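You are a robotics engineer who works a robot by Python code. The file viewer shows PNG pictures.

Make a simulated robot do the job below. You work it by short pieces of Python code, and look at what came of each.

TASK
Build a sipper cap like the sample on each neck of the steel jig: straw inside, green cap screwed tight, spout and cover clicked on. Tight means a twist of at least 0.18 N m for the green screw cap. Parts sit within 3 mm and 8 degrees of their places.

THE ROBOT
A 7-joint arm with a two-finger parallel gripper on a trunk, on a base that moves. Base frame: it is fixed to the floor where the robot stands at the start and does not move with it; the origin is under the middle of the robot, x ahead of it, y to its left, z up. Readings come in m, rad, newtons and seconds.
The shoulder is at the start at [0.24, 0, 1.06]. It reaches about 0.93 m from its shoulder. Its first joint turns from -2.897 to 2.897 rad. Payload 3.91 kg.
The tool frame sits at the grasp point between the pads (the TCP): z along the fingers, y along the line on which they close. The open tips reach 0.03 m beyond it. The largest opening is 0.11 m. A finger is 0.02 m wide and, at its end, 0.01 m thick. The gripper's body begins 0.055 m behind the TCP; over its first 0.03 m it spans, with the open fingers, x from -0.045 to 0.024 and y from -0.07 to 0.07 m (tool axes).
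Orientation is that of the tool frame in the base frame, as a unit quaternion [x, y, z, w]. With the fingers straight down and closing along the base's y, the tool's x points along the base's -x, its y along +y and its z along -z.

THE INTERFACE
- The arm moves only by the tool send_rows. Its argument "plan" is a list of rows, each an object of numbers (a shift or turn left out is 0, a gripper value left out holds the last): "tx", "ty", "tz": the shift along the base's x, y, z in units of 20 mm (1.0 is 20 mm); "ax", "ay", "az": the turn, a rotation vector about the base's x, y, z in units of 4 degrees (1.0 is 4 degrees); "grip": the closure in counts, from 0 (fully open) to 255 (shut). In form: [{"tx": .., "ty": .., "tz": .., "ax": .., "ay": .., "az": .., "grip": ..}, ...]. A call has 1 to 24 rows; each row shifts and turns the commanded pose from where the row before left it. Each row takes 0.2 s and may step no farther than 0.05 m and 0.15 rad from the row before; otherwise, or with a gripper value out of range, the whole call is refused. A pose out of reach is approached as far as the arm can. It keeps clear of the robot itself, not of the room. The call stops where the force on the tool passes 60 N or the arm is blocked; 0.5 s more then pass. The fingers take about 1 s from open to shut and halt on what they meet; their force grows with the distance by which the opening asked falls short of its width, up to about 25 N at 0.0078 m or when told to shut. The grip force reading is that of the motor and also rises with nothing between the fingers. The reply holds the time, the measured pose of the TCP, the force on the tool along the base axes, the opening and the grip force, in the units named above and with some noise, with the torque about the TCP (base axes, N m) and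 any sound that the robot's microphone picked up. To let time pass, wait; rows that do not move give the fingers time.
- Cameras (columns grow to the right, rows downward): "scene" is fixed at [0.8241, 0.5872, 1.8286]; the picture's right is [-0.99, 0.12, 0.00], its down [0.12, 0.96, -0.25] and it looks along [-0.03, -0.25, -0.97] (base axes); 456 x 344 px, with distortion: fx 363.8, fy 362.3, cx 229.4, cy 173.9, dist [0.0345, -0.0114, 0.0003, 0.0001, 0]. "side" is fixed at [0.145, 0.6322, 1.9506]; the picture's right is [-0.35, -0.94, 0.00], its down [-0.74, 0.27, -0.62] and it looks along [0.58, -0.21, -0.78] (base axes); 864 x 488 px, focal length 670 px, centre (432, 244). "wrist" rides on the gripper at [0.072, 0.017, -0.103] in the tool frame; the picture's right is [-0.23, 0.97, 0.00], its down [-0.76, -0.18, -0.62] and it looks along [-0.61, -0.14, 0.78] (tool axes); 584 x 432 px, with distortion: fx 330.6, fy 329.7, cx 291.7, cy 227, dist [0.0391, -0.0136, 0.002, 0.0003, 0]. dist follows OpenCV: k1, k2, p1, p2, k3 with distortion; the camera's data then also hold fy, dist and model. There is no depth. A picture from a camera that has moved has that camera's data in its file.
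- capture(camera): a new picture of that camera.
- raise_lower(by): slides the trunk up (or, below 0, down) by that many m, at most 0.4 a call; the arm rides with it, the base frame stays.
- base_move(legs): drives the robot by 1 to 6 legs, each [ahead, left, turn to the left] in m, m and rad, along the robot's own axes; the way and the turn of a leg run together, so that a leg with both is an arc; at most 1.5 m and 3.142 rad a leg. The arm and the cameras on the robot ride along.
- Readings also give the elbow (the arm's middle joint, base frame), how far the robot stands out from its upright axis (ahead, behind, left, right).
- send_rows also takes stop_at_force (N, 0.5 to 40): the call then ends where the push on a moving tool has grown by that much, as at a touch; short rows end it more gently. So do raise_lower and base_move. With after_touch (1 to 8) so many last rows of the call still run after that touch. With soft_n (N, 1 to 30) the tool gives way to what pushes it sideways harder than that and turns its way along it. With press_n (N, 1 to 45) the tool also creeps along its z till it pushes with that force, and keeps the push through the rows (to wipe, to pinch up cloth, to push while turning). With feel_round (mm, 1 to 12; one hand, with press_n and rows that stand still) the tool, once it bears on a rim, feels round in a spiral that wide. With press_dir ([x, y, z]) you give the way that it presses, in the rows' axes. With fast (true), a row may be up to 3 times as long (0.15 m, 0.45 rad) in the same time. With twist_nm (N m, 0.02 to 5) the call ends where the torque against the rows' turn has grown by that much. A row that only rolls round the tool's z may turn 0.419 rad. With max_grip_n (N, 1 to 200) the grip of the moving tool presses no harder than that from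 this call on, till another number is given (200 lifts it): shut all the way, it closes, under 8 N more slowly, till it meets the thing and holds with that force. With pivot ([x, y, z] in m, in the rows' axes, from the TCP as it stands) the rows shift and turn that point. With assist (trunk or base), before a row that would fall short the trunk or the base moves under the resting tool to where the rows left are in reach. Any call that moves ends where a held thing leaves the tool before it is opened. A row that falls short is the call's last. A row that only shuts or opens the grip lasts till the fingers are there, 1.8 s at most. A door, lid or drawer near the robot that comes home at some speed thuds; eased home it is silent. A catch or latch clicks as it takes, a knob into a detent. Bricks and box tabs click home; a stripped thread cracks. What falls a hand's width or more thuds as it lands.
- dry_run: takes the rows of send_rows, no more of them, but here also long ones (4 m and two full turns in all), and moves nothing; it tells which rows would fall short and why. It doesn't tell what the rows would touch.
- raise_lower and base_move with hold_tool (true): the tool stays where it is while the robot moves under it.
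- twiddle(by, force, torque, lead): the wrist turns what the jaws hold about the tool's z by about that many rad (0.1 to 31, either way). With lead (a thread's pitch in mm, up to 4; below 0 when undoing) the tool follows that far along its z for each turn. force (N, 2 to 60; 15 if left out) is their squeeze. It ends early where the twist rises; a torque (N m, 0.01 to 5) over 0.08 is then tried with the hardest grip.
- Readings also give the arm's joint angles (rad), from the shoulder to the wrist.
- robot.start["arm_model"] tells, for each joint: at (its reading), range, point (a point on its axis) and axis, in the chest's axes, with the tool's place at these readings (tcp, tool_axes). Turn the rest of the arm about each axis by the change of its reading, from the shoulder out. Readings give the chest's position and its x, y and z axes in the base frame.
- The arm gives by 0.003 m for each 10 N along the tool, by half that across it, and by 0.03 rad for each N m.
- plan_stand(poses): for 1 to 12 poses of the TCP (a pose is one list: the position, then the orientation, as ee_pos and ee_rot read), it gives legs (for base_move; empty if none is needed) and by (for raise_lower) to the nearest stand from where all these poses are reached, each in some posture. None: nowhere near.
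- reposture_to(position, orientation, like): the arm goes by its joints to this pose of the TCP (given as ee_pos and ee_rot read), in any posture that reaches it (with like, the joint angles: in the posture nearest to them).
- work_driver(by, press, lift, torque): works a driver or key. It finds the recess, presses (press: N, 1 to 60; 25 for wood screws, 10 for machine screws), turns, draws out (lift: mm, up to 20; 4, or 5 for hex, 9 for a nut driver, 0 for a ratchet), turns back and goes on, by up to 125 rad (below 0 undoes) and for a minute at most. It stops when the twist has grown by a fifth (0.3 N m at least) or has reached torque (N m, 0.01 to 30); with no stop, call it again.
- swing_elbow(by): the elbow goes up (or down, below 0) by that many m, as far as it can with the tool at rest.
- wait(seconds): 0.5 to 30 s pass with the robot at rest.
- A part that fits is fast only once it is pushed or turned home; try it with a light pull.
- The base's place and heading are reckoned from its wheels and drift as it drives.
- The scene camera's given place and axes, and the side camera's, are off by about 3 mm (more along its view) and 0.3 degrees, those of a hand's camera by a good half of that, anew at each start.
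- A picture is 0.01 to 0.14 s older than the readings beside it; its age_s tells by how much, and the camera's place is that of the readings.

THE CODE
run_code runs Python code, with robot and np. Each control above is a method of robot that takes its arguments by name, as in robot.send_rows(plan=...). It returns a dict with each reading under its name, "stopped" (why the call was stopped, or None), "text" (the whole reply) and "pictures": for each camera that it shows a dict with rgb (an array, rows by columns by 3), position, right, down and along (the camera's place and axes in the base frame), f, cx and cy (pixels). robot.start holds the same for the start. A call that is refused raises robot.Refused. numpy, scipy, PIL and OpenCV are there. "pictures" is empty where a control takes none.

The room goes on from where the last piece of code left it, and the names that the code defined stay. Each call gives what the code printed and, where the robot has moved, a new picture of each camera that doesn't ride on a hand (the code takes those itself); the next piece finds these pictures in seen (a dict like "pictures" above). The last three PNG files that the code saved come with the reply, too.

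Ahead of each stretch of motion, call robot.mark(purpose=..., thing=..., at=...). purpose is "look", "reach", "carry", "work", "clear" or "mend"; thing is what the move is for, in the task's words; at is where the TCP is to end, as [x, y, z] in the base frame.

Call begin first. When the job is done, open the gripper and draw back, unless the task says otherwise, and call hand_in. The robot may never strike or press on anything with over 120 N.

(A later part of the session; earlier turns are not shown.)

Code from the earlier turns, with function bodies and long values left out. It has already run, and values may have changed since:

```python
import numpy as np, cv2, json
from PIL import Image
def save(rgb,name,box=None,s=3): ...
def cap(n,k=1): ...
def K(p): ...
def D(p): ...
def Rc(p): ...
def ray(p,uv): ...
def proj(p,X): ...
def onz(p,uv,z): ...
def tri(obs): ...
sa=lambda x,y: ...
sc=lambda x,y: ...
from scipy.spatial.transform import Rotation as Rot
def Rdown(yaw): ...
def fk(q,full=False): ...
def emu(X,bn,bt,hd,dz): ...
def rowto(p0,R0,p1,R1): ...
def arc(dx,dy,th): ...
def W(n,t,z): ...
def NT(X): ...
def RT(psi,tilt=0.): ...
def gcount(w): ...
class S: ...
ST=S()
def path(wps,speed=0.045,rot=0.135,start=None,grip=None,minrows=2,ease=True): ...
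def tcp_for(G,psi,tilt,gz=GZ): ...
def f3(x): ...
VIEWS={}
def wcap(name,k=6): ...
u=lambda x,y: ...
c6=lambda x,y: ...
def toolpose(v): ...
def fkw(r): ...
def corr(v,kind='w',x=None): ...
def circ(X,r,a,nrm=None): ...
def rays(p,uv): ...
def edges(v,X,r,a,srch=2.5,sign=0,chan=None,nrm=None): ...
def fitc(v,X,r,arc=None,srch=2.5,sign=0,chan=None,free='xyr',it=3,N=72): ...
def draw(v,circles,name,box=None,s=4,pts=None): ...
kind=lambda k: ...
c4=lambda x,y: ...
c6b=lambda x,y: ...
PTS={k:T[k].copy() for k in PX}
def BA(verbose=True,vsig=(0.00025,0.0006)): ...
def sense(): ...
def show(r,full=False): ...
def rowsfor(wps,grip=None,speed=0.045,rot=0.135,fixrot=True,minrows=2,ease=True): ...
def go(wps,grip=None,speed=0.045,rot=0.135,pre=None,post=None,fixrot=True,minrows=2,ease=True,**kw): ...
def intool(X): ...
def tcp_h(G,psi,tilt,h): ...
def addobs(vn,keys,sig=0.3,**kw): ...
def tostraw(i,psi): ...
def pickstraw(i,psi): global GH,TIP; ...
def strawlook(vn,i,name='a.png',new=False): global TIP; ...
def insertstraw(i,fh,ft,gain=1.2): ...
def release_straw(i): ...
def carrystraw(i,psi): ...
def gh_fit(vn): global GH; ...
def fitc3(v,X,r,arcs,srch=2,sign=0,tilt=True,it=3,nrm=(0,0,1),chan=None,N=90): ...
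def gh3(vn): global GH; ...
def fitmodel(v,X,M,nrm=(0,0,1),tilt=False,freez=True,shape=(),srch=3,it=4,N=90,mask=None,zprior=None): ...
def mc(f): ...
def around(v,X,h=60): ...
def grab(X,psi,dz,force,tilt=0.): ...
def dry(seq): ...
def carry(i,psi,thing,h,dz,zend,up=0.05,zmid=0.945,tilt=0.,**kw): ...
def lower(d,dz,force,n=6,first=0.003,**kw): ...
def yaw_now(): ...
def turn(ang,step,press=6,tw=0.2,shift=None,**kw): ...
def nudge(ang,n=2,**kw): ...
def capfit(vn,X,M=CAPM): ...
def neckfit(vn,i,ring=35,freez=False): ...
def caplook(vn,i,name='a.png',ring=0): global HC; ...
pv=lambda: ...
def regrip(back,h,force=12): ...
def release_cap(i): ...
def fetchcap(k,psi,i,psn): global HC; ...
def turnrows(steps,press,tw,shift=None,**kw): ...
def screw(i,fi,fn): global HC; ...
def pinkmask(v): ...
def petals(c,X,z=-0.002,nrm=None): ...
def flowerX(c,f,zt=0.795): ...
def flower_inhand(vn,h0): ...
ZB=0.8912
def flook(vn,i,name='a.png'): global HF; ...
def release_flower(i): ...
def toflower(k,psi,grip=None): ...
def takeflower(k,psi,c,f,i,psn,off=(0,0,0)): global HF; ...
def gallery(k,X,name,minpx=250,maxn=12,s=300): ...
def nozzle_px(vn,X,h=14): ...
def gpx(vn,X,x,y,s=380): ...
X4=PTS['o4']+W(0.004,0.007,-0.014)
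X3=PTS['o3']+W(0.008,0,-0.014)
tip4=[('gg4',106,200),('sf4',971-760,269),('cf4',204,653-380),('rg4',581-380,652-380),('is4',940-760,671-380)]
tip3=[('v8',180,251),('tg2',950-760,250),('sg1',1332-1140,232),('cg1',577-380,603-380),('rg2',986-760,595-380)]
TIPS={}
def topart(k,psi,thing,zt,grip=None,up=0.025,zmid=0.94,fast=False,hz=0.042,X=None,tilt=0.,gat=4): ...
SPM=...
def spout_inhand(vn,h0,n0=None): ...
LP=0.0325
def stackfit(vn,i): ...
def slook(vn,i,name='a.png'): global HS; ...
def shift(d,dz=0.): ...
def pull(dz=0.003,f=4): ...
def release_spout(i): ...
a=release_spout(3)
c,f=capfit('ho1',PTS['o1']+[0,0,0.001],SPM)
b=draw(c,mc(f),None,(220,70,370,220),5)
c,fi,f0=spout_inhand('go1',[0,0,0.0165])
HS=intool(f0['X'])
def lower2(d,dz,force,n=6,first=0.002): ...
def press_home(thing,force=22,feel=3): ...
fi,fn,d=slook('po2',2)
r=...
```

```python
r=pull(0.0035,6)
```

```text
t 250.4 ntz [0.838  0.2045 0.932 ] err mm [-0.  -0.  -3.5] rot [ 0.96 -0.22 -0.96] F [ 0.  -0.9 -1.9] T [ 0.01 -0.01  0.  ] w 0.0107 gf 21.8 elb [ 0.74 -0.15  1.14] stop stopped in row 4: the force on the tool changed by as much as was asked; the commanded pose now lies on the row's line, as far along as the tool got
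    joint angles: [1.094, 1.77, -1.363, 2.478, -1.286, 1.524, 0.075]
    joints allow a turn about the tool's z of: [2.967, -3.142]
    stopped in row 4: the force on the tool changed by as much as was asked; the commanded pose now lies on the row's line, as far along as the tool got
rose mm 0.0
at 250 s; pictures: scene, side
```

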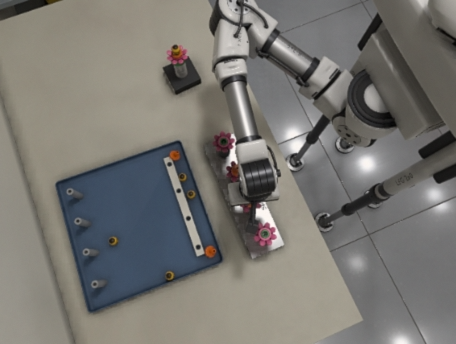

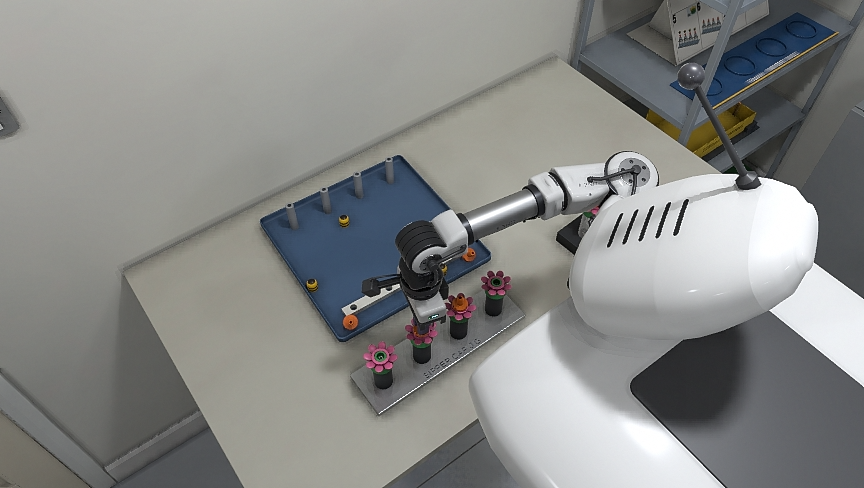

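```python
def fit_tilted(vn,X0,tip_uv=None,M=None,cands=None):
    c=corr(VIEWS[vn]);M=M or SPM;best=None
    if tip_uv is not None:
        o,dr=ray(c,tip_uv);X0=o+dr*((X0-o)@dr)
    for nrm in cands:
        f=fitmodel(c,X0,M,nrm=nrm,tilt=True,srch=3)
        if f and np.linalg.norm(f['X']-X0)<0.006 and (best is None or f['inl']>best['inl']): best=f
    return c,best
def nv(th,az): th,az=np.radians([th,az]);return W(np.sin(th)*np.cos(az),np.sin(th)*np.sin(az),np.cos(th))
def azel(m): q=NT(m);return np.round(np.degrees([np.arccos(q[2]),np.arctan2(q[1],q[0])]),1)
AXS={};rowsim=[]
for k,Xr,tp,azs in(('o3',X3,tip3,(140,155,170,185)),('o4',X4,tip4,(-165,-150,-135,-120))):
    ims=[];ns=[]
    for vn,x,y in tp:
        c,f=fit_tilted(vn,TIPS[k],gpx(vn,Xr,x,y),cands=[nv(th,az) for th in(22,30,38) for az in azs])
        if f is None: print(vn,'none');continue
        print(k,vn,NT(f['X']),azel(f['nrm']),round(f['rms'],2),f['inl']);ns.append(f['nrm'])
        h=int(0.033*330/(Rc(c)@(f['X']-c['position']))[2]);ims.append(cv2.resize(draw(c,mc(f),None,[int(x) for x in around(c,f['X']-f['nrm']*.015,h)],300/(2*h)),(300,300)))
    while len(ims)<5: ims.append(np.zeros((300,300,3),np.uint8))
    rowsim.append(np.hstack(ims));AXS[k]=np.median(ns,0)/np.linalg.norm(np.median(ns,0))
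Image.fromarray(np.vstack(rowsim)).save('a.png')
```

```text
o3 v8 [0.9729 0.2815 0.8151] [ 32.9 161.6] 0.06 156
o3 tg2 [0.9744 0.2811 0.8143] [ 33.2 160.8] 0.07 154
o3 sg1 [0.9746 0.282  0.8146] [ 32.8 161.2] 0.06 150
o3 cg1 [0.9758 0.2818 0.8122] [ 33.3 160.3] 0.06 153
o3 rg2 [0.9753 0.2818 0.8129] [ 32.4 160.5] 0.06 134
o4 gg4 [ 0.9678 -0.0211  0.8153] [  32.4 -177.5] 0.13 167
o4 sf4 [ 0.9667 -0.0209  0.8141] [  33.3 -176.4] 0.06 168
o4 cf4 [ 0.9662 -0.0219  0.8132] [  33.4 -176.6] 0.09 169
o4 rg4 [ 0.9668 -0.021   0.8145] [  33.  -176.6] 0.07 166
o4 is4 [ 0.9651 -0.0225  0.8145] [  33.1 -176.8] 0.06 170
at 250 s; pictures: a.png
```

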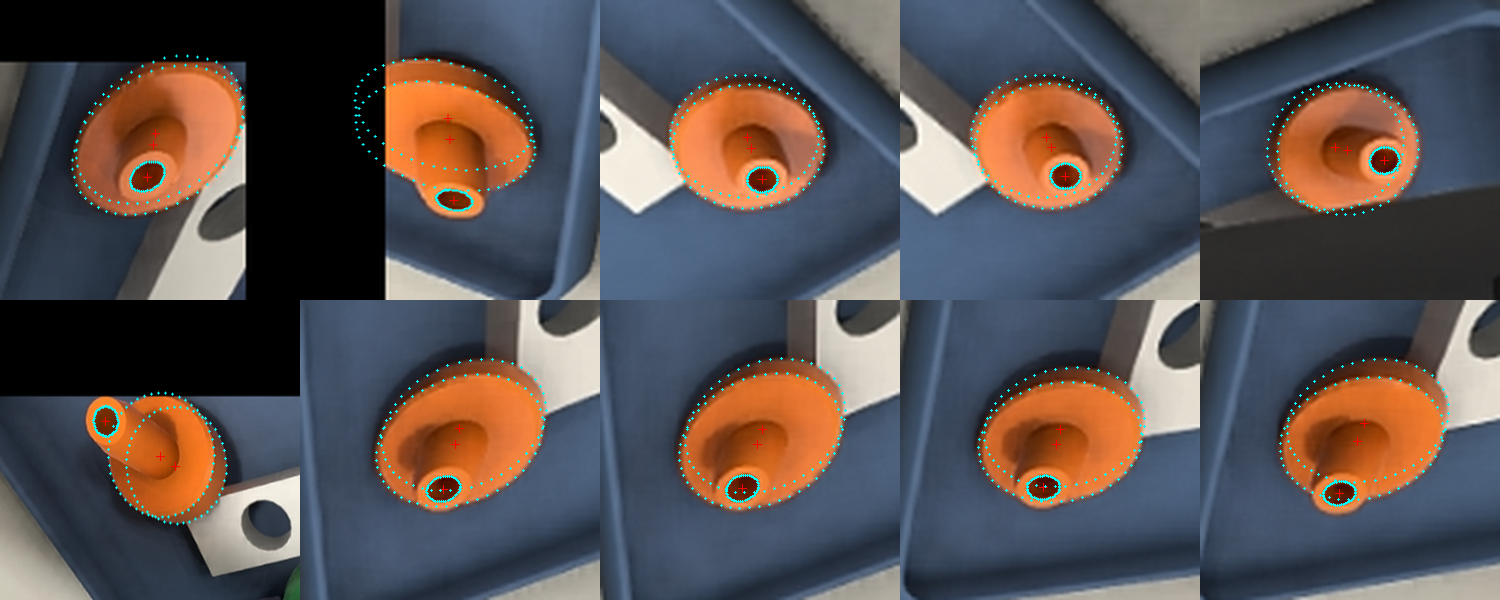

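```python
STK={1:0.892,2:0.919,3:0.919,4:0.892}
def obstacles(skip=()):
    P_=[];a=np.linspace(0,2*np.pi,24,endpoint=False)
    for i,zt in STK.items():
        if i in skip: continue
        nk=PTS['neck%d'%i];P_+=[circ(np.r_[nk[:2],0.892],0.0315,a),circ(np.r_[nk[:2],zt],0.012 if zt>0.925 else 0.006,a),circ(np.r_[nk[:2],min(zt,0.901)],0.015,a),circ(np.r_[nk[:2],0.85],0.022,a)]
    return np.vstack(P_)
def boxd(q,lo,hi): return np.linalg.norm(np.maximum(0,np.maximum(np.array(lo)-q,q-np.array(hi))),axis=1)
def clearance(p,R,O,w=0.04):
    q=R.inv().apply(O-p);rad=np.linalg.norm(q[:,:2],axis=1)
    return dict(fing=boxd(q,[-.011,-w/2-.02,-.055],[.011,w/2+.02,.031]).min(),body=boxd(q,[-.047,-.075,-.125],[.03,.075,-.055]).min(),
      wrist=np.hypot(np.maximum(0,rad-0.06),np.maximum(0,np.maximum(-0.27-q[:,2],q[:,2]+0.115))).min(),cam=(np.linalg.norm(q-[0.08,0.019,-0.112],axis=1)-0.032).min())
def rowclear(rows,skip=(),w=0.04):
    p=ST.P.copy();R=ST.Ra;O=obstacles(skip);out={}
    for r_ in rows:
        p=p+0.02*np.array([r_.get(k,0) for k in('tx','ty','tz')]);R=Rot.from_rotvec(np.radians(4)*np.array([r_.get(k,0) for k in('ax','ay','az')]))*R
        for k,x in clearance(p,R,O,w).items(): out[k]=min(out.get(k,9),round(float(x),3))
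    return out
TIPS['o3']=W(0.9745,0.2816,0.8141);TIPS['o4']=W(0.9666,-0.0215,0.8143);AXS={'o3':nv(33,161),'o4':nv(33.1,-176.7)}
TS=-np.radians(19)
def spout_pose(tip,ax,psi): return tip-ax*0.0055-RT(psi,TS).apply([0,0,0.0235])
PSO={'o3':np.radians(161-360),'o4':np.radians(-176.7)}
for k in('o3','o4'):
    Pg=spout_pose(TIPS[k],AXS[k],PSO[k]);R=RT(PSO[k],TS);print(k,NT(Pg),np.degrees(R.inv().apply(AXS[k])),clearance(Pg,R,obstacles()))
def to_tilted_rows(k,up=0.026):
    psi=PSO[k];R=RT(psi,TS);ax=-R.apply([0,0,1]);Pg=spout_pose(TIPS[k],AXS[k],psi);hov=Pg+ax*0.025;P0=ST.P.copy();dps=psi-ST.psi
    mid=P0*0.45+hov*0.55;mid[2]=P0[2]+up+0.004;pre=hov+ax*0.02+[0,0,0.02]+W(0.006,0,0)
    return rowsfor([(P0+[0,0,up],ST.psi,ST.tilt),(mid,ST.psi+dps*0.55,ST.tilt*0.5+TS*0.3),(pre,ST.psi+dps*0.97,TS*0.95),(hov,psi,TS)]),hov,Pg
rows,hov,Pg=to_tilted_rows('o3');print(len(rows),rowclear(rows,skip=(2,)),rowclear(rows[3:]));print(robot.dry_run(plan=rows+[rowto(hov,ST.Ra,Pg,ST.Ra)])['text'])
```

```text
o3 [0.9701 0.2831 0.8317] [-13.8611   0.     -55.5938] {'fing': np.float64(0.07130808078667633), 'body': np.float64(0.02029479752820186), 'wrist': np.float64(0.0313049886506686), 'cam': np.float64(0.12371762592065436)}
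o4 [ 0.962  -0.0218  0.8319] [-13.9581  -0.     -55.5696] {'fing': np.float64(0.06228172629240242), 'body': np.float64(0.01701389835013789), 'wrist': np.float64(0.03262589856038006), 'cam': np.float64(0.1284113820833792)}
15 {'fing': 0.039, 'body': 0.027, 'wrist': 0.053, 'cam': 0.129} {'fing': 0.0, 'body': 0.0, 'wrist': 0.024, 'cam': 0.105}
every row is in reach
at 250 s; pictures: scene, side
```

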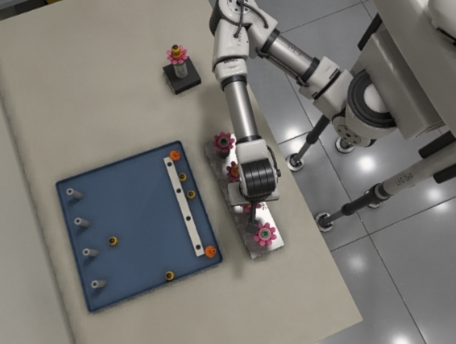

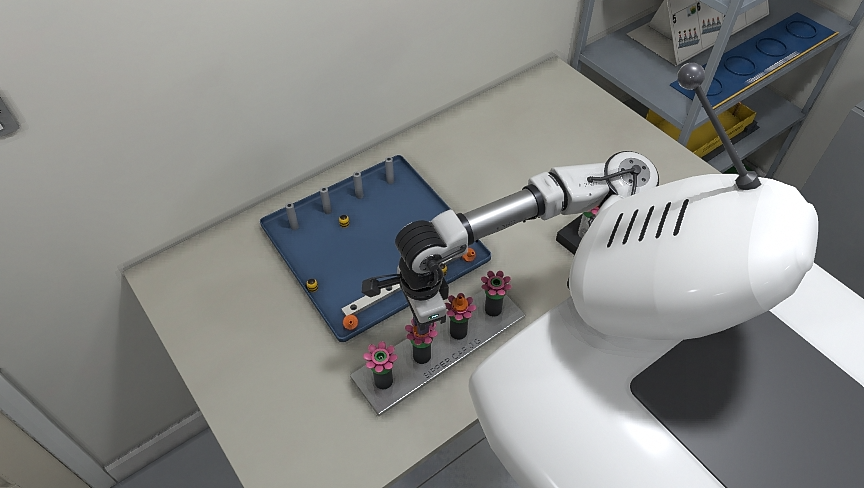

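```python
a=release_spout(2);Image.fromarray(a).save('a.png')
rows,hov,Pg=to_tilted_rows('o3');print(len(rows),rowclear(rows,skip=(2,)),NT(hov),NT(Pg));print(rows[:3])
```

```text
t 251.1 ntz [0.8381 0.2044 0.9322] err mm [ 0.1 -0.  -3.3] rot [ 0.97 -0.23 -0.96] F [ 0.2 -1.  -0.5] T [-0.02  0.02 -0.01] w 0.0375 gf 0.2 elb [ 0.74 -0.15  1.14] stop None
    mean force: [-0.14, 0.07, -0.4]
    joint angles: [1.094, 1.77, -1.363, 2.478, -1.286, 1.524, 0.075]
    joints allow a turn about the tool's z of: [2.967, -3.142]
spout done [0.8378 0.2043 0.9173] 0.18 150 tilt [0.0648 0.6085] vs neck [-0.2 -0.1 42.4]
15 {'fing': 0.039, 'body': 0.027, 'wrist': 0.053, 'cam': 0.129} [0.9624 0.2858 0.8553] [0.9701 0.2831 0.8317]
[{'tx': 0.0, 'ty': 0.0, 'tz': 1.1057387263880725, 'ax': -0.24805021001839112, 'ay': -0.011845030758372305, 'az': 0.24094447447056314}, {'tx': 0.3456681619918134, 'ty': 0.39457480313121185, 'tz': 0.3097060018214637, 'ax': 0.1468129351282176, 'ay': -0.0016726073806923457, 'az': -1.7242616727204343}, {'tx': 0.38033144143566067, 'ty': 0.4353919757394048, 'tz': 0.03645856916419943, 'ax': 0.16959418874157078, 'ay': -0.023489929671663884, 'az': -1.892174570253359}]
at 251 s; pictures: scene, side, a.png
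```

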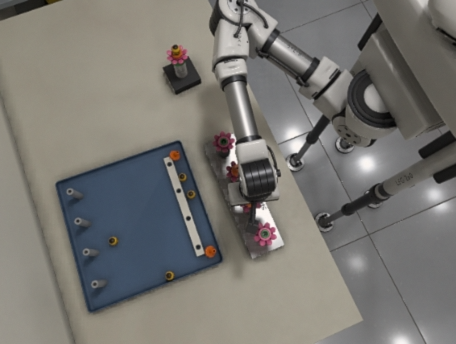

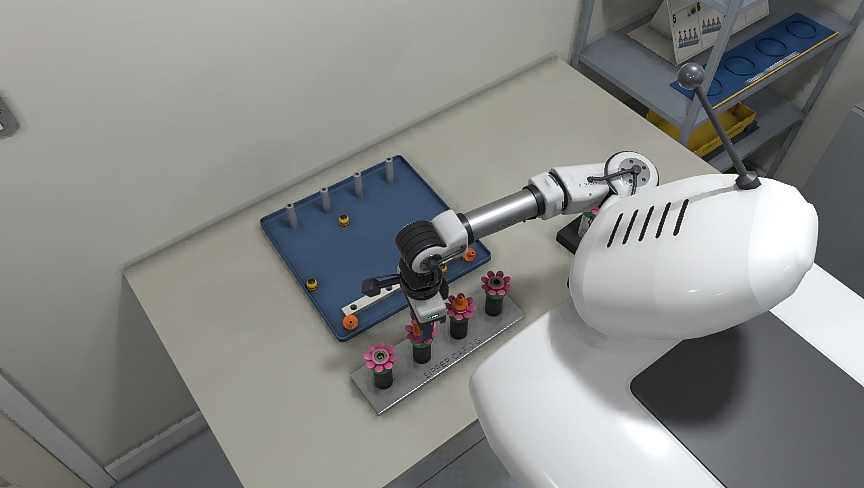

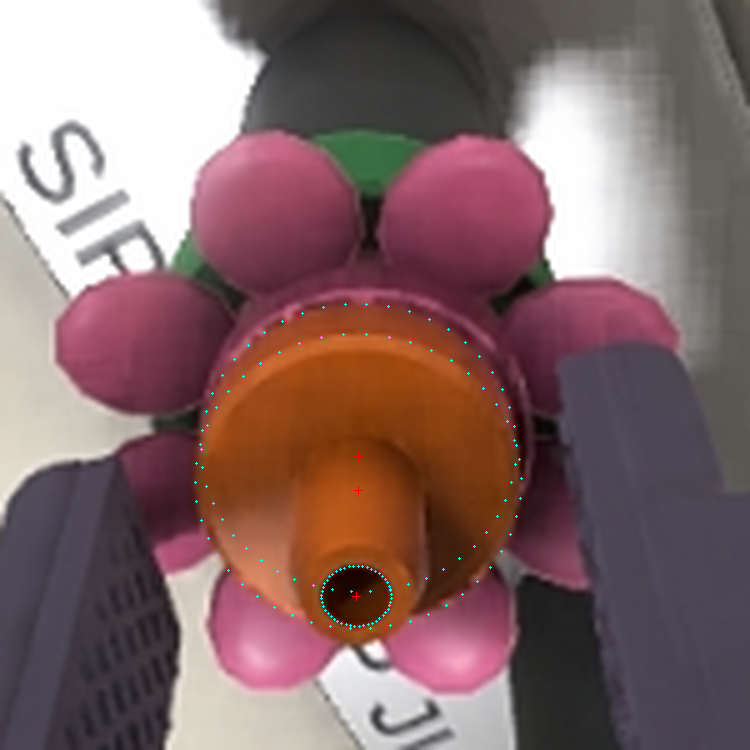

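```python
robot.mark(purpose='reach',thing='spout',at=f3(Pg))
rows[4]['grip']=gcount(0.03)
r=robot.send_rows(plan=rows);ST.p=hov;ST.psi=PSO['o3'];ST.tilt=TS;show(r)
v=wcap('ho3',10);c,f=fit_tilted('ho3',TIPS['o3'],cands=[AXS['o3']])
print(NT(f['X']),NT(f['nrm']),f['rms'],f['inl'],f['ns'],'prev',NT(TIPS['o3']),NT(AXS['o3']))
q=f['uv'];draw(c,mc(f),'a.png',(q[0]-70,q[1]-80,q[0]+70,q[1]+60),5);draw(c,[],'b.png',None,1.5)
```

```text
t 254.6 ntz [0.9621 0.2847 0.857 ] err mm [-0.3 -1.   1.7] rot [-0.11 -0.01  0.31] F [-0.  -0.5  0.1] T [-0.01  0.   -0.01] w 0.0307 gf 0.0 elb [ 0.85 -0.04  1.15] stop None
    joint angles: [0.658, 1.843, -1.74, 2.224, -1.773, 1.381, 1.932]
    joints allow a turn about the tool's z of: [1.047, -4.887]
[0.974  0.2802 0.8157] [-0.5152  0.1731  0.8394] 0.077121945605981 181 [90, 28, 32, 32] prev [0.9745 0.2816 0.8141] [-0.515   0.1773  0.8387]
at 255 s; pictures: scene, side, a.png, b.png
```

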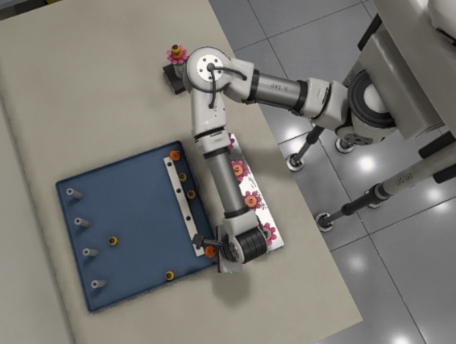

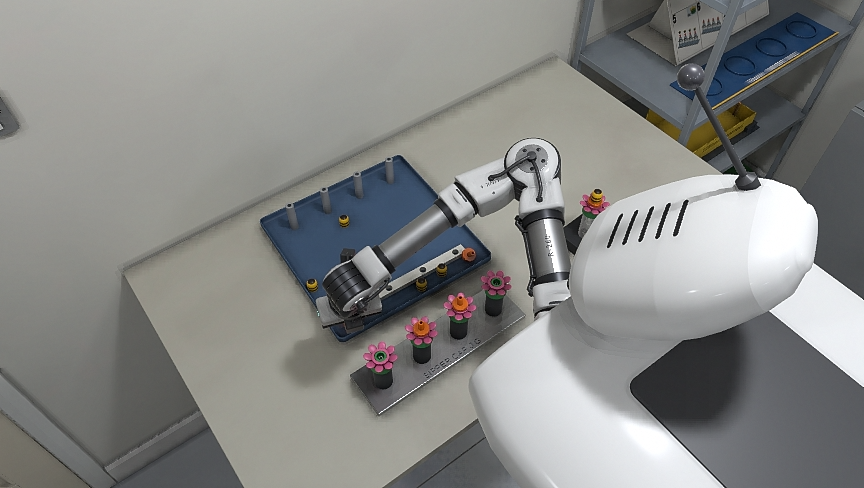

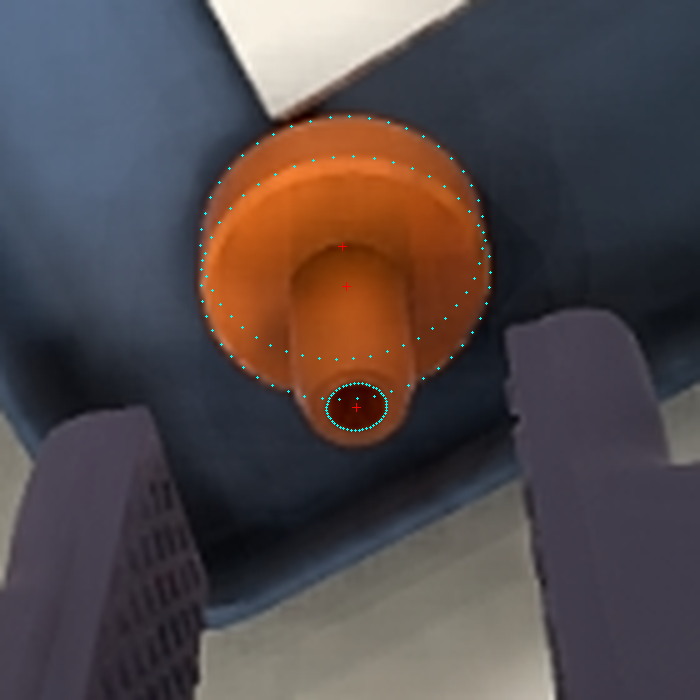

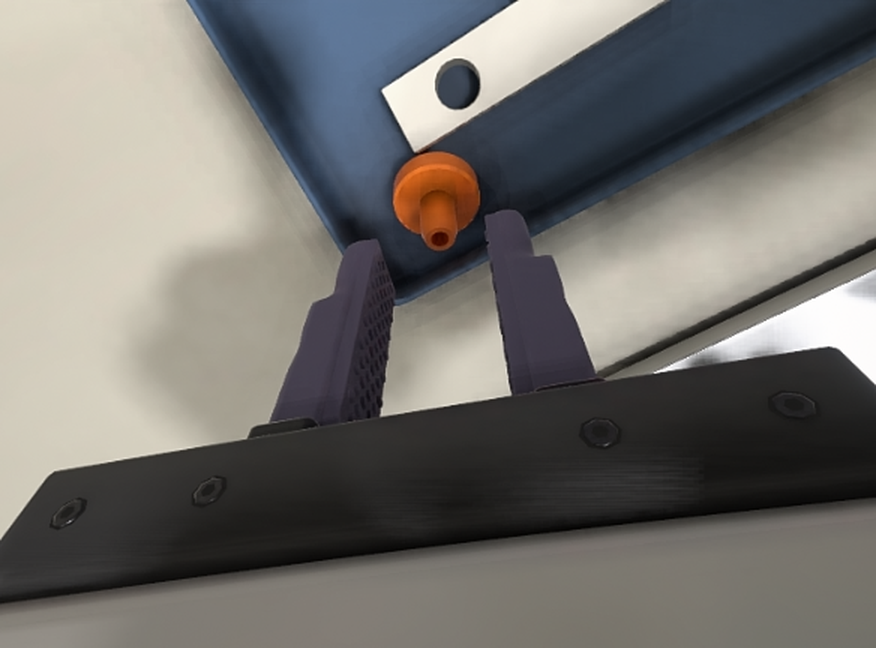

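```python
TIPS['o3']=f['X'];AXS['o3']=f['nrm'];Pg=spout_pose(TIPS['o3'],AXS['o3'],PSO['o3'])
print(NT(Pg),NT(Pg-ST.P))
r=go([(Pg,PSO['o3'],TS)],speed=0.014,post=[{'tz':0}])
v=wcap('go3a',8);c,f2=fit_tilted('go3a',TIPS['o3'],cands=[AXS['o3']])
print('tip in tool',intool(f2['X']),'axis',ST.Ra.inv().apply(f2['nrm']),f2['inl'],f2['rms'])
q=f2['uv'];draw(c,mc(f2),'a.png',(q[0]-80,q[1]-100,q[0]+80,q[1]+60),5);
```

```text
[0.9696 0.2817 0.8333] [ 0.0075 -0.003  -0.0237]
t 255.6 ntz [0.9669 0.2809 0.8321] err mm [-2.7 -0.8 -1.2] rot [-0.03  0.04 -0.2 ] F [0.4 0.5 0. ] T [-0.03 -0.    0.03] w 0.0307 gf 0.1 elb [ 0.85 -0.04  1.14] stop None
    joint angles: [0.646, 1.81, -1.796, 2.201, -1.829, 1.358, 1.939]
    joints allow a turn about the tool's z of: [1.396, -4.887]
tip in tool [ 0.0011 -0.0017  0.0165] axis [-0.1562 -0.0699 -0.9852] 72 0.28702543916176615
at 256 s; pictures: scene, side, a.png
```

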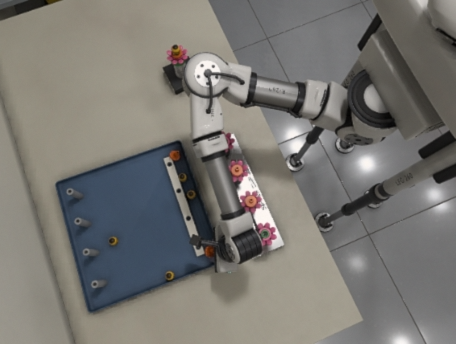

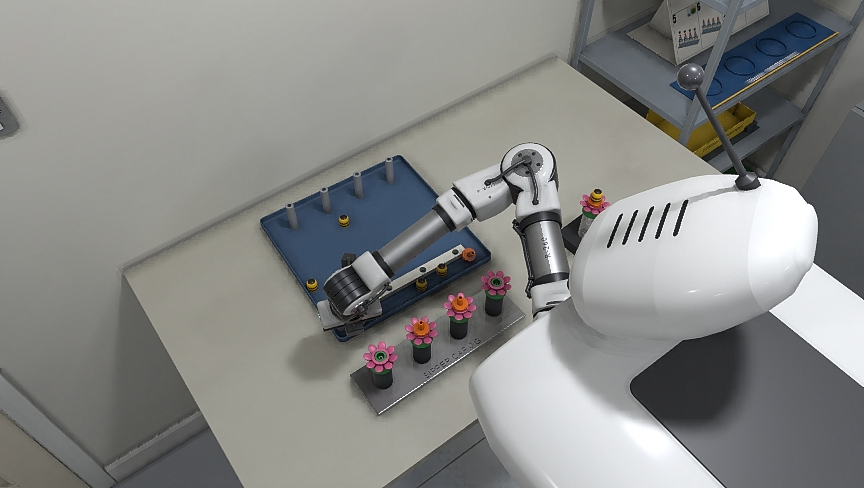

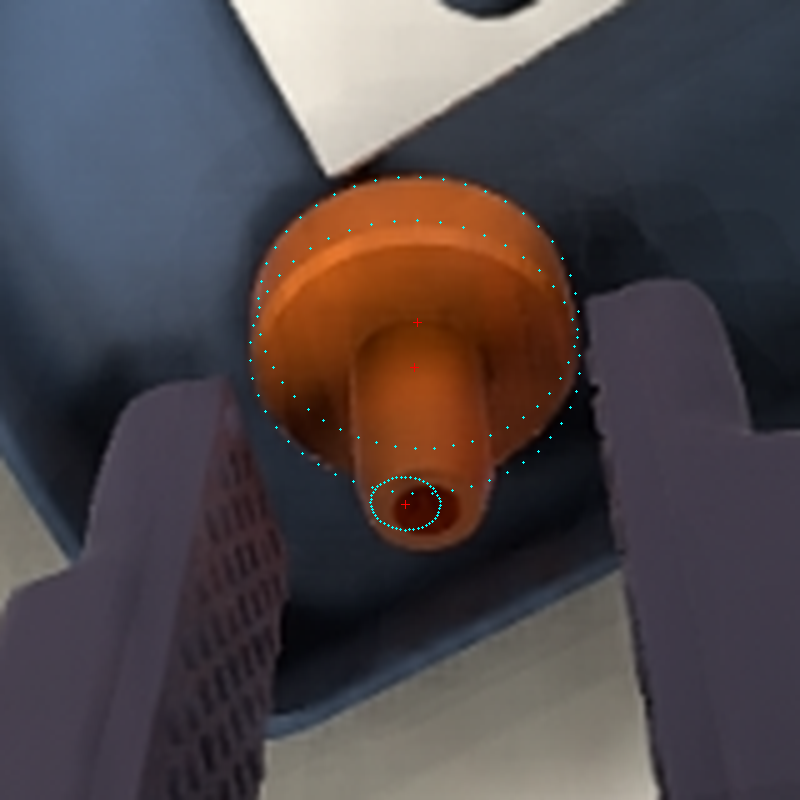

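```python
def fit_multi(vn,X0,nrm,M=None,sp=0.0015,tilt=True,**kw):
    c=corr(VIEWS[vn]);M=M or SPM;best=None
    for a in(-1,0,1):
        for b in(-1,0,1):
            f=fitmodel(c,X0+(np.array(c['right'])*a+np.array(c['down'])*b)*sp,M,nrm=nrm,tilt=tilt,srch=3,**kw)
            if f and np.linalg.norm(f['X']-X0)<0.007 and(best is None or f['inl']>best['inl']): best=f
    return c,best
c,f2=fit_multi('go3a',TIPS['o3'],AXS['o3'])
print(NT(f2['X']),NT(f2['nrm']),'tip in tool',intool(f2['X']),'axis',ST.Ra.inv().apply(f2['nrm']),f2['inl'],f2['rms'])
q=f2['uv'];draw(c,mc(f2),'a.png',(q[0]-80,q[1]-100,q[0]+80,q[1]+60),5);
h=intool(f2['X']);a_=ST.Ra.inv().apply(f2['nrm'])
for x in(-0.01,0.01): print('tip corner below spout top',-(np.array([x,0,0.03])-h)@a_)
```

```text
[0.9718 0.2795 0.8149] [-0.5123  0.1706  0.8417] tip in tool [-0.0008 -0.0003  0.018 ] axis [-0.2369  0.0079 -0.9715] 173 0.08899967965788837
tip corner below spout top 0.009521436189608575
tip corner below spout top 0.014259171605038713
at 256 s; pictures: a.png
```

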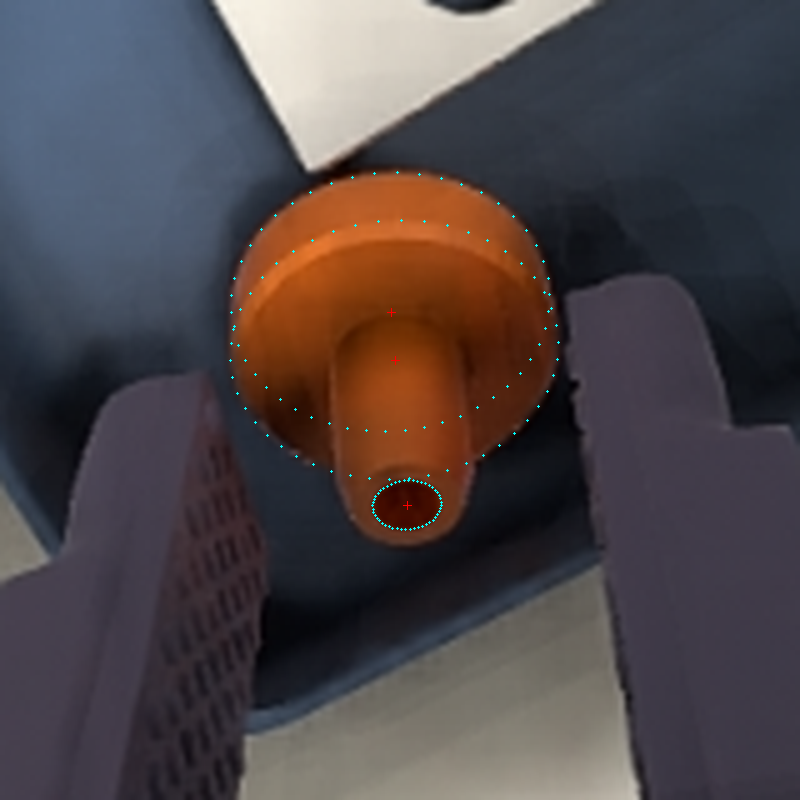

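```python
r=robot.send_rows(plan=[{'grip':255}],max_grip_n=22);show(r)
v=wcap('go3',10);c,fi,f0=spout_inhand('go3',intool(f2['X']),f2['nrm'])
q=fi['uv'];draw(c,mc(fi),'a.png',(q[0]-80,q[1]-100,q[0]+80,q[1]+60),5);
```

```text
t 256.9 ntz [0.9668 0.2808 0.8321] err mm [-2.8 -0.9 -1.2] rot [-0.03  0.03 -0.2 ] F [0.3 0.1 0.2] T [-0.   -0.01  0.  ] w 0.0106 gf 22.3 elb [ 0.85 -0.04  1.14] stop None
    mean force: [-0.33, 0.06, -0.02]
    joint angles: [0.648, 1.81, -1.796, 2.201, -1.829, 1.358, 1.939]
    joints allow a turn about the tool's z of: [1.396, -4.887]
in hand [-0.0003 -0.0001  0.0173] tilt [-13.0581   0.6549] 0.2 92 [48, 21, 30] | no tilt [-0.0006 -0.0002  0.0176] 0.19 90
at 257 s; pictures: scene, side, a.png
```

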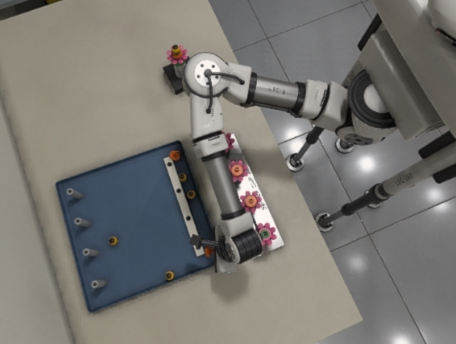

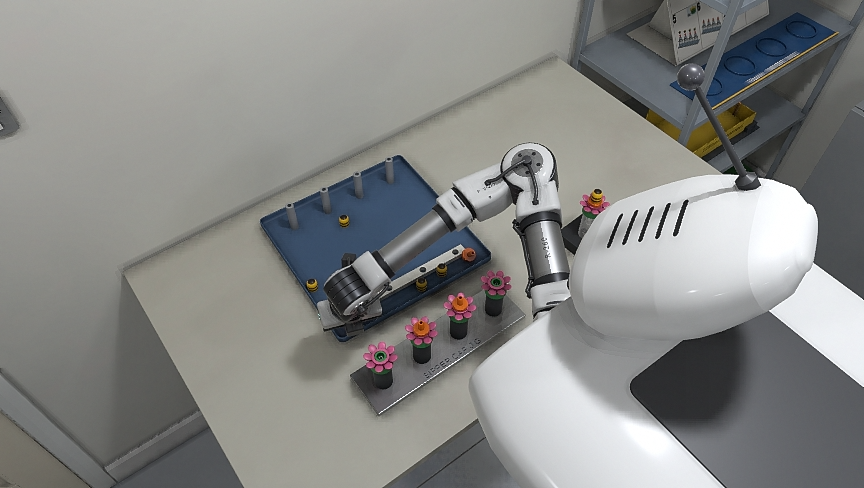

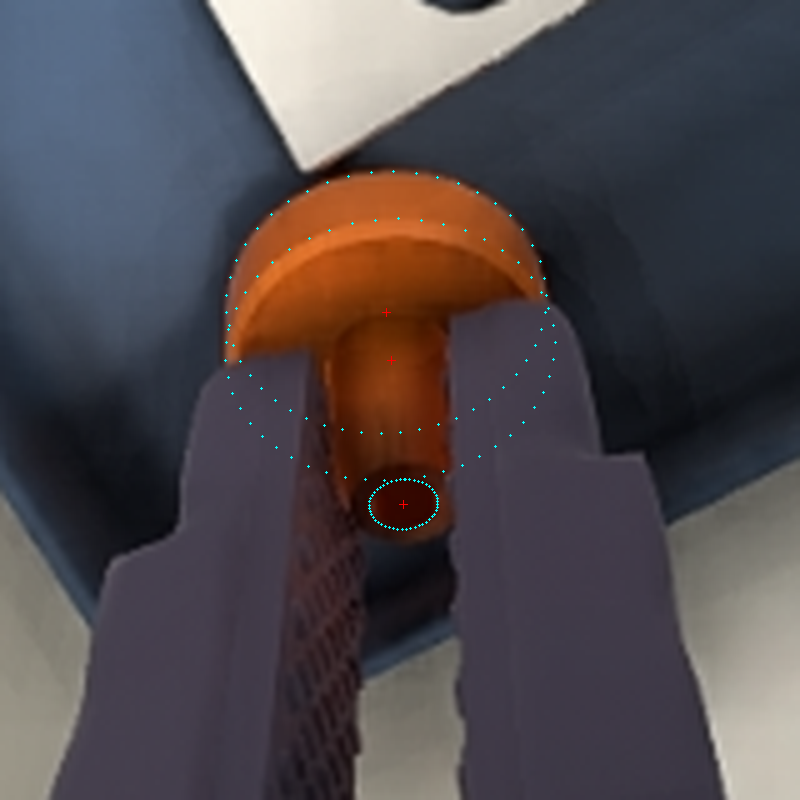

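```python
HT=np.array([-0.0006,-0.0001,0.0177]);AT=nv if False else np.array([-np.sin(np.radians(13.6)),0,-np.cos(np.radians(13.6))])
print('axis at +13.6',NT(RT(-3.4,np.radians(13.6)).apply(AT)),TS)
def carry_tilted_rows(i,psi,HT,AT,gap=0.007):
    tl=np.arctan2(-AT[0],-AT[2]);nk=PTS['neck%d'%i];top=np.r_[nk[:2],ZB+gap+LP];hov=tcp_h(top,psi,tl,HT);P0=ST.P.copy();dps=psi-ST.psi
    def at(fr,z): p=P0*(1-fr)+hov*fr;p[2]=z;return p
    wps=[(at(0,P0[2]+0.025),ST.psi,ST.tilt),(at(0.1,P0[2]+0.09),ST.psi+dps*0.3,ST.tilt*0.55+tl*0.45),(at(0.45,hov[2]+0.012),ST.psi+dps*0.7,ST.tilt*0.15+tl*0.85),(at(0.87,hov[2]+0.012),psi,tl),(hov,psi,tl)]
    return rowsfor(wps,speed=0.04),hov,tl
def heldclear(rows,HT,AT,rad=0.015,lo=(0.0258,0.0325),skip=()):
    p=ST.P.copy();R=ST.Ra;O=obstacles(skip);m=9
    for r_ in rows:
        p=p+0.02*np.array([r_.get(k,0) for k in('tx','ty','tz')]);R=Rot.from_rotvec(np.radians(4)*np.array([r_.get(k,0) for k in('ax','ay','az')]))*R
        C=p+R.apply(HT-AT*lo[0]);Q=np.vstack([circ(C,rad,np.linspace(0,6.28,16),R.apply(AT)),p+R.apply(HT-AT*lo[1])])
        d=np.linalg.norm(Q[:,None]-O[None],axis=2).min();print(np.round(NT(Q[-1]),3),round(d,3))
rows,hov,tl=carry_tilted_rows(1,-3.35,HT,AT);print(len(rows),NT(hov),np.degrees(tl),rowclear(rows,w=0.011));heldclear(rows,HT,AT)
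print(robot.dry_run(plan=rows)['text'])
```

```text
axis at +13.6 [-0.  0.  1.] -0.33161255787892263
8 [0.8412 0.2937 0.9478] 13.599999999999998 {'fing': 0.023, 'body': 0.019, 'wrist': 0.048, 'cam': 0.128}
[0.988 0.274 0.806] 0.124
[0.983 0.275 0.84 ] 0.11
[0.972 0.278 0.862] 0.094
[0.956 0.281 0.884] 0.073
[0.928 0.285 0.905] 0.049
[0.888 0.289 0.91 ] 0.025
[0.85  0.293 0.91 ] 0.018
[0.837 0.295 0.898] 0.009
every row is in reach
at 257 s; pictures: scene, side
```

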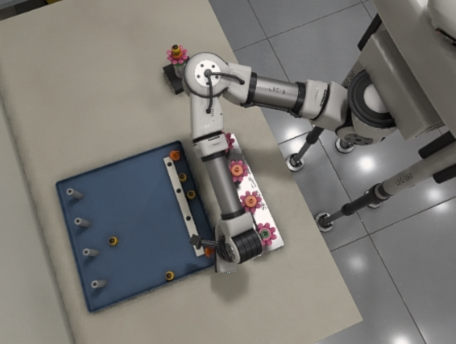

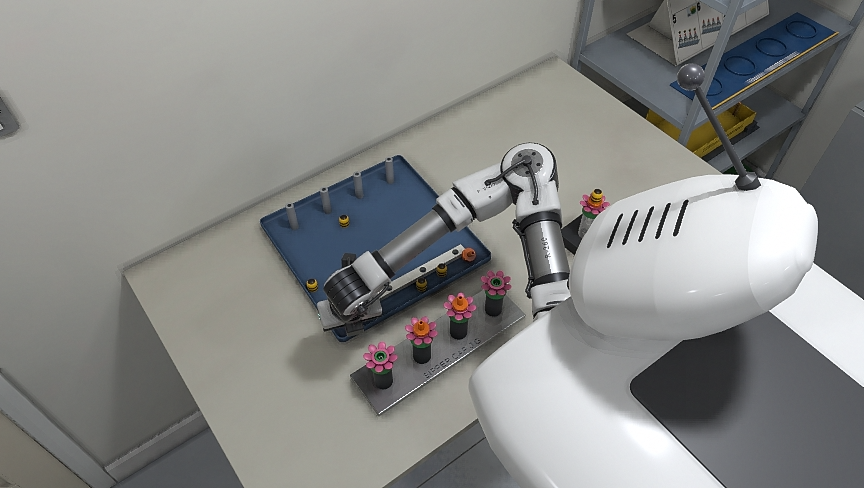

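```python
robot.mark(purpose='carry',thing='spout',at=f3(hov-[0,0,0.0135]))
r=robot.send_rows(plan=rows);ST.p=hov;ST.psi=-3.35;ST.tilt=tl;show(r)
def slook2(vn,i,HT,AT,name='a.png'):
    v=wcap(vn,10);c,fi,f0=spout_inhand(vn,HT,ST.Ra.apply(AT));c,fn=stackfit(vn,i);top=np.r_[fn['X'][:2],ZB]
    d=top-(fi['X']-fi['nrm']*LP);d0=top-(f0['X']-f0['nrm']*LP)
    print('neck',NT(fn['X']),round(fn['rms'],2),fn['ns'],'plug - bore',np.round(NT(-d)*1000,1),np.round(NT(-d0)*1000,1),'axis deg',np.degrees(NT(fi['nrm']))[:2])
    draw(c,mc(fi)+[mc(fn)[0],mc(fn)[3]],name,(200,20,390,230),5);return fi,fn,d
fi,fn,d=slook2('co1',1,HT,AT)
```

```text
t 259.1 ntz [0.8431 0.2953 0.9466] err mm [ 1.9  1.6 -1.2] rot [ 0.39 -0.    0.  ] F [ 0.5 -0.2  0.2] T [-0.01  0.01  0.01] w 0.0105 gf 22.5 elb [ 0.83 -0.07  1.14] stop None
    joint angles: [0.777, 1.803, -1.421, 2.243, -1.059, 1.51, 1.679]
    joints allow a turn about the tool's z of: [1.396, -4.887]
in hand [-0.001  -0.0001  0.0184] tilt [-14.1664   0.5745] 0.08 116 [90, 0, 26] | no tilt [-0.0005 -0.0001  0.0177] 0.1 113
neck [0.8366 0.2953 0.8749] 0.09 [64, 10, 10, 37] plug - bore [1.8 1.8 5.2] [1.9 1.3 5.8] axis deg [-0.819  -0.8049]
at 259 s; pictures: scene, side, a.png
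```

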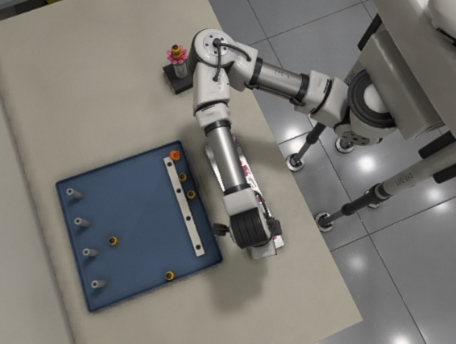

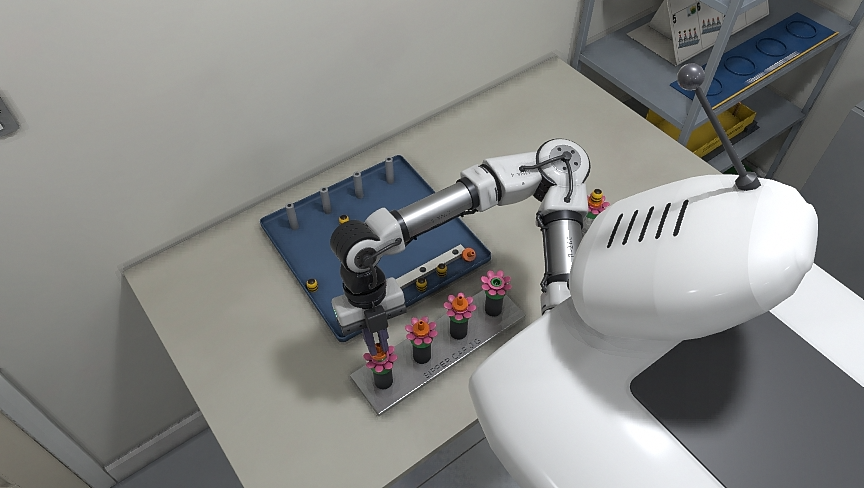

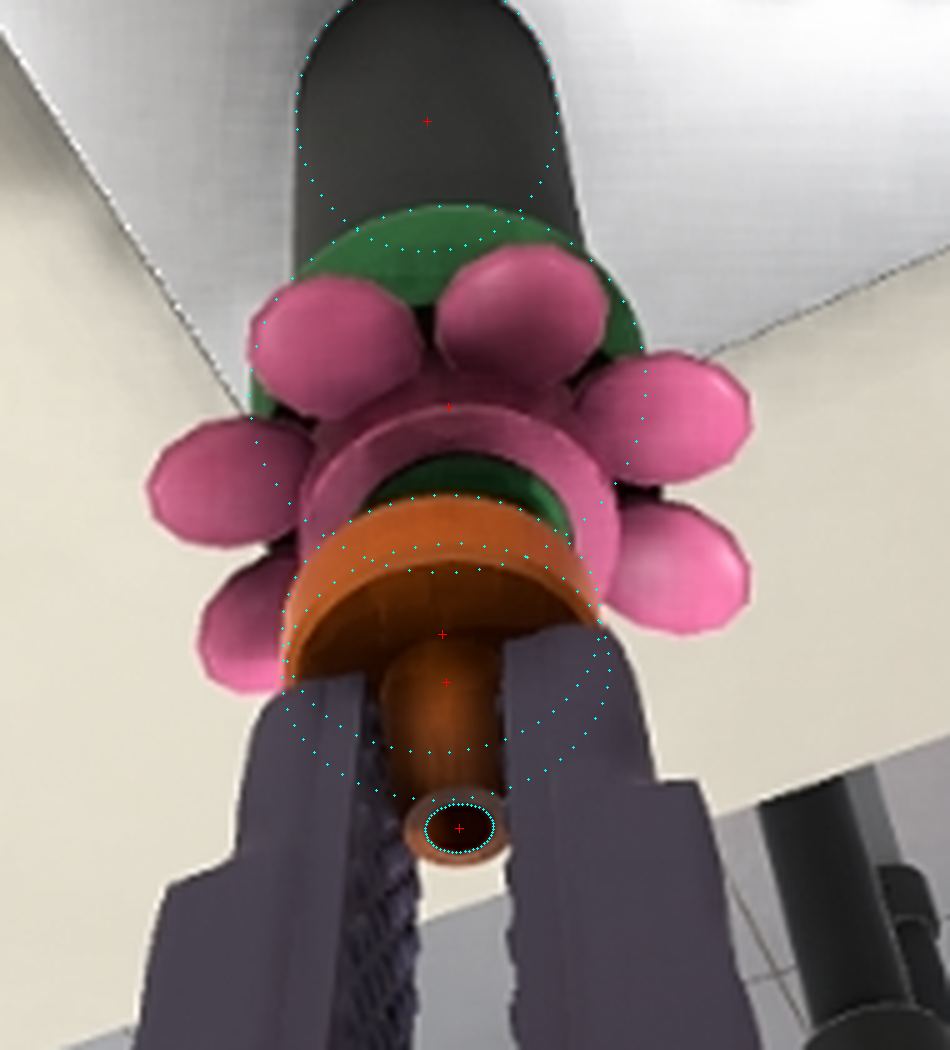

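```python
dd=W(-0.00185,-0.0015,0)-W(0,0,0)
print(NT(dd))
robot.mark(purpose='work',thing='spout',at=f3(ST.P+dd-[0,0,0.0125]))
r=lower2(dd*0.7,0.0145,9,n=7)
fi,fn,d=slook2('so1',1,HT,AT);print('top z',fi['X'][2])
```

```text
[-0.0018 -0.0015  0.    ]
t 261.1 ntz [0.8414 0.2938 0.935 ] err mm [-0.5 -0.4  2.9] rot [0.05 0.1  0.01] F [-3.3 -2.8  7. ] T [-0.15  0.12  0.04] w 0.0105 gf 22.0 elb [ 0.83 -0.07  1.14] stop None
    joint angles: [0.777, 1.792, -1.45, 2.255, -1.084, 1.494, 1.681]
    joints allow a turn about the tool's z of: [1.396, -4.887]
    heard: snap
in hand [-0.0008 -0.0002  0.0181] tilt [-13.5114  -0.2283] 0.09 125 [90, 15, 23] | no tilt [-0.0008 -0.0002  0.018 ] 0.1 127
neck [0.8363 0.2952 0.8749] 0.08 [64, 10, 10, 49] plug - bore [ 0.  -0.2 -6.1] [ 0.1 -0.1 -6. ] axis deg [0.1122 0.1791]
top z 0.9175924577532827
at 261 s; pictures: scene, side, a.png
```

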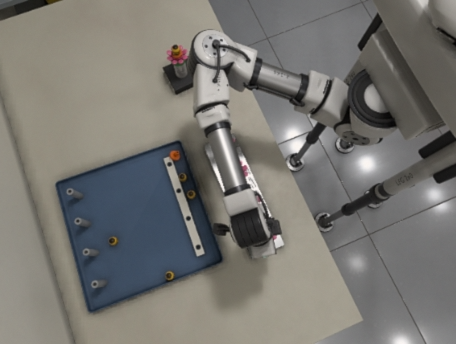

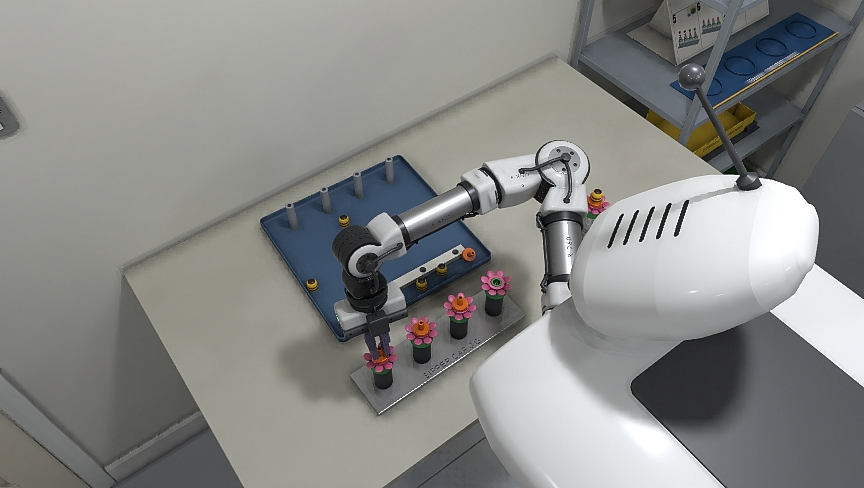

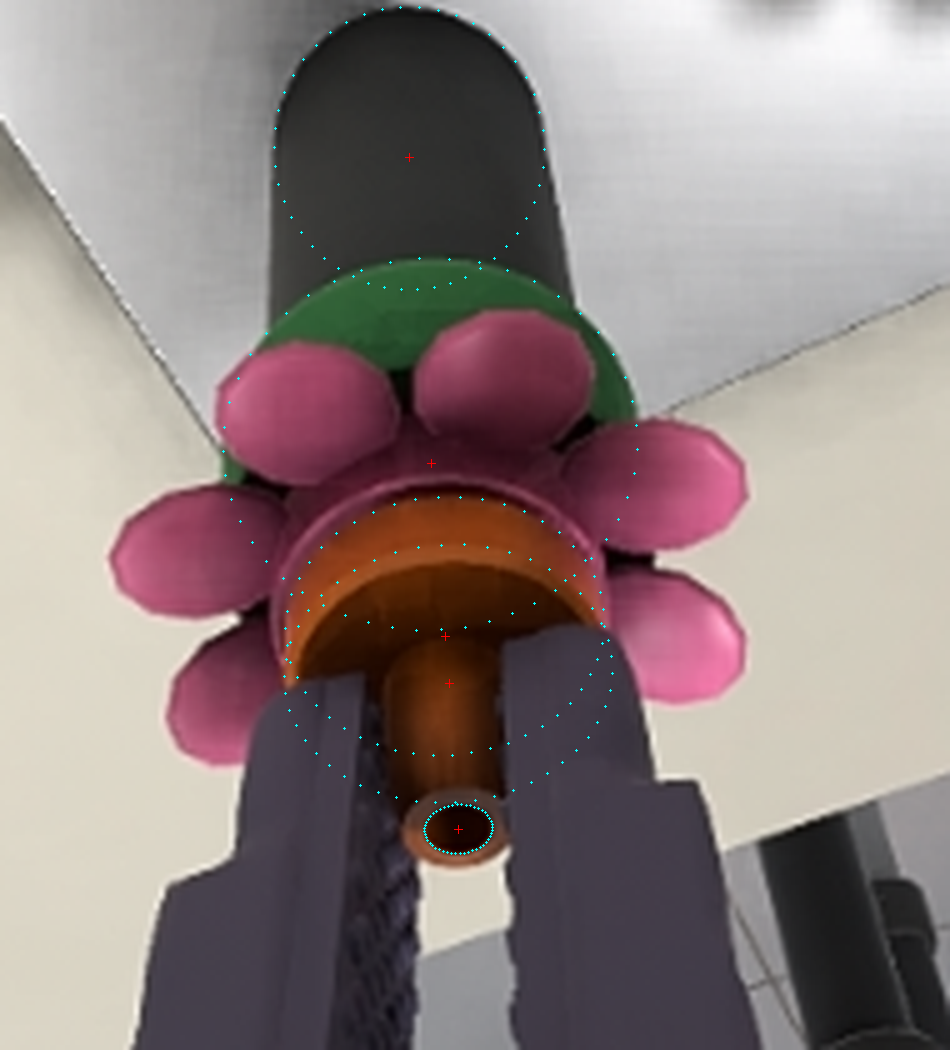

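```python
robot.mark(purpose='work',thing='spout',at=f3(ST.P+[0,0,0.001]))
r=pull(0.0055,10)
fi,fn,d=slook2('po1',1,HT,AT);print('top z',fi['X'][2])
```

```text
t 262.3 ntz [0.8413 0.2938 0.935 ] err mm [-0.  -0.  -5.5] rot [0.04 0.11 0.03] F [-4.1 -2.  -7.9] T [-0.04  0.02  0.02] w 0.0105 gf 22.3 elb [ 0.83 -0.07  1.14] stop None
    mean force: [-2.87, -1.94, -8.34]
    joint angles: [0.778, 1.794, -1.449, 2.257, -1.082, 1.494, 1.681]
    joints allow a turn about the tool's z of: [1.396, -4.887]
rose mm 0.0
in hand [-0.0007 -0.0002  0.018 ] tilt [-13.3761  -0.0841] 0.09 125 [90, 15, 23] | no tilt [-0.0008 -0.0002  0.018 ] 0.1 126
neck [0.8363 0.2952 0.8749] 0.08 [64, 10, 10, 49] plug - bore [ 0.1 -0.2 -5.9] [ 0.1 -0.2 -6. ] axis deg [0.2272 0.0198]
top z 0.9177598071400572
at 262 s; pictures: scene, side, a.png
```

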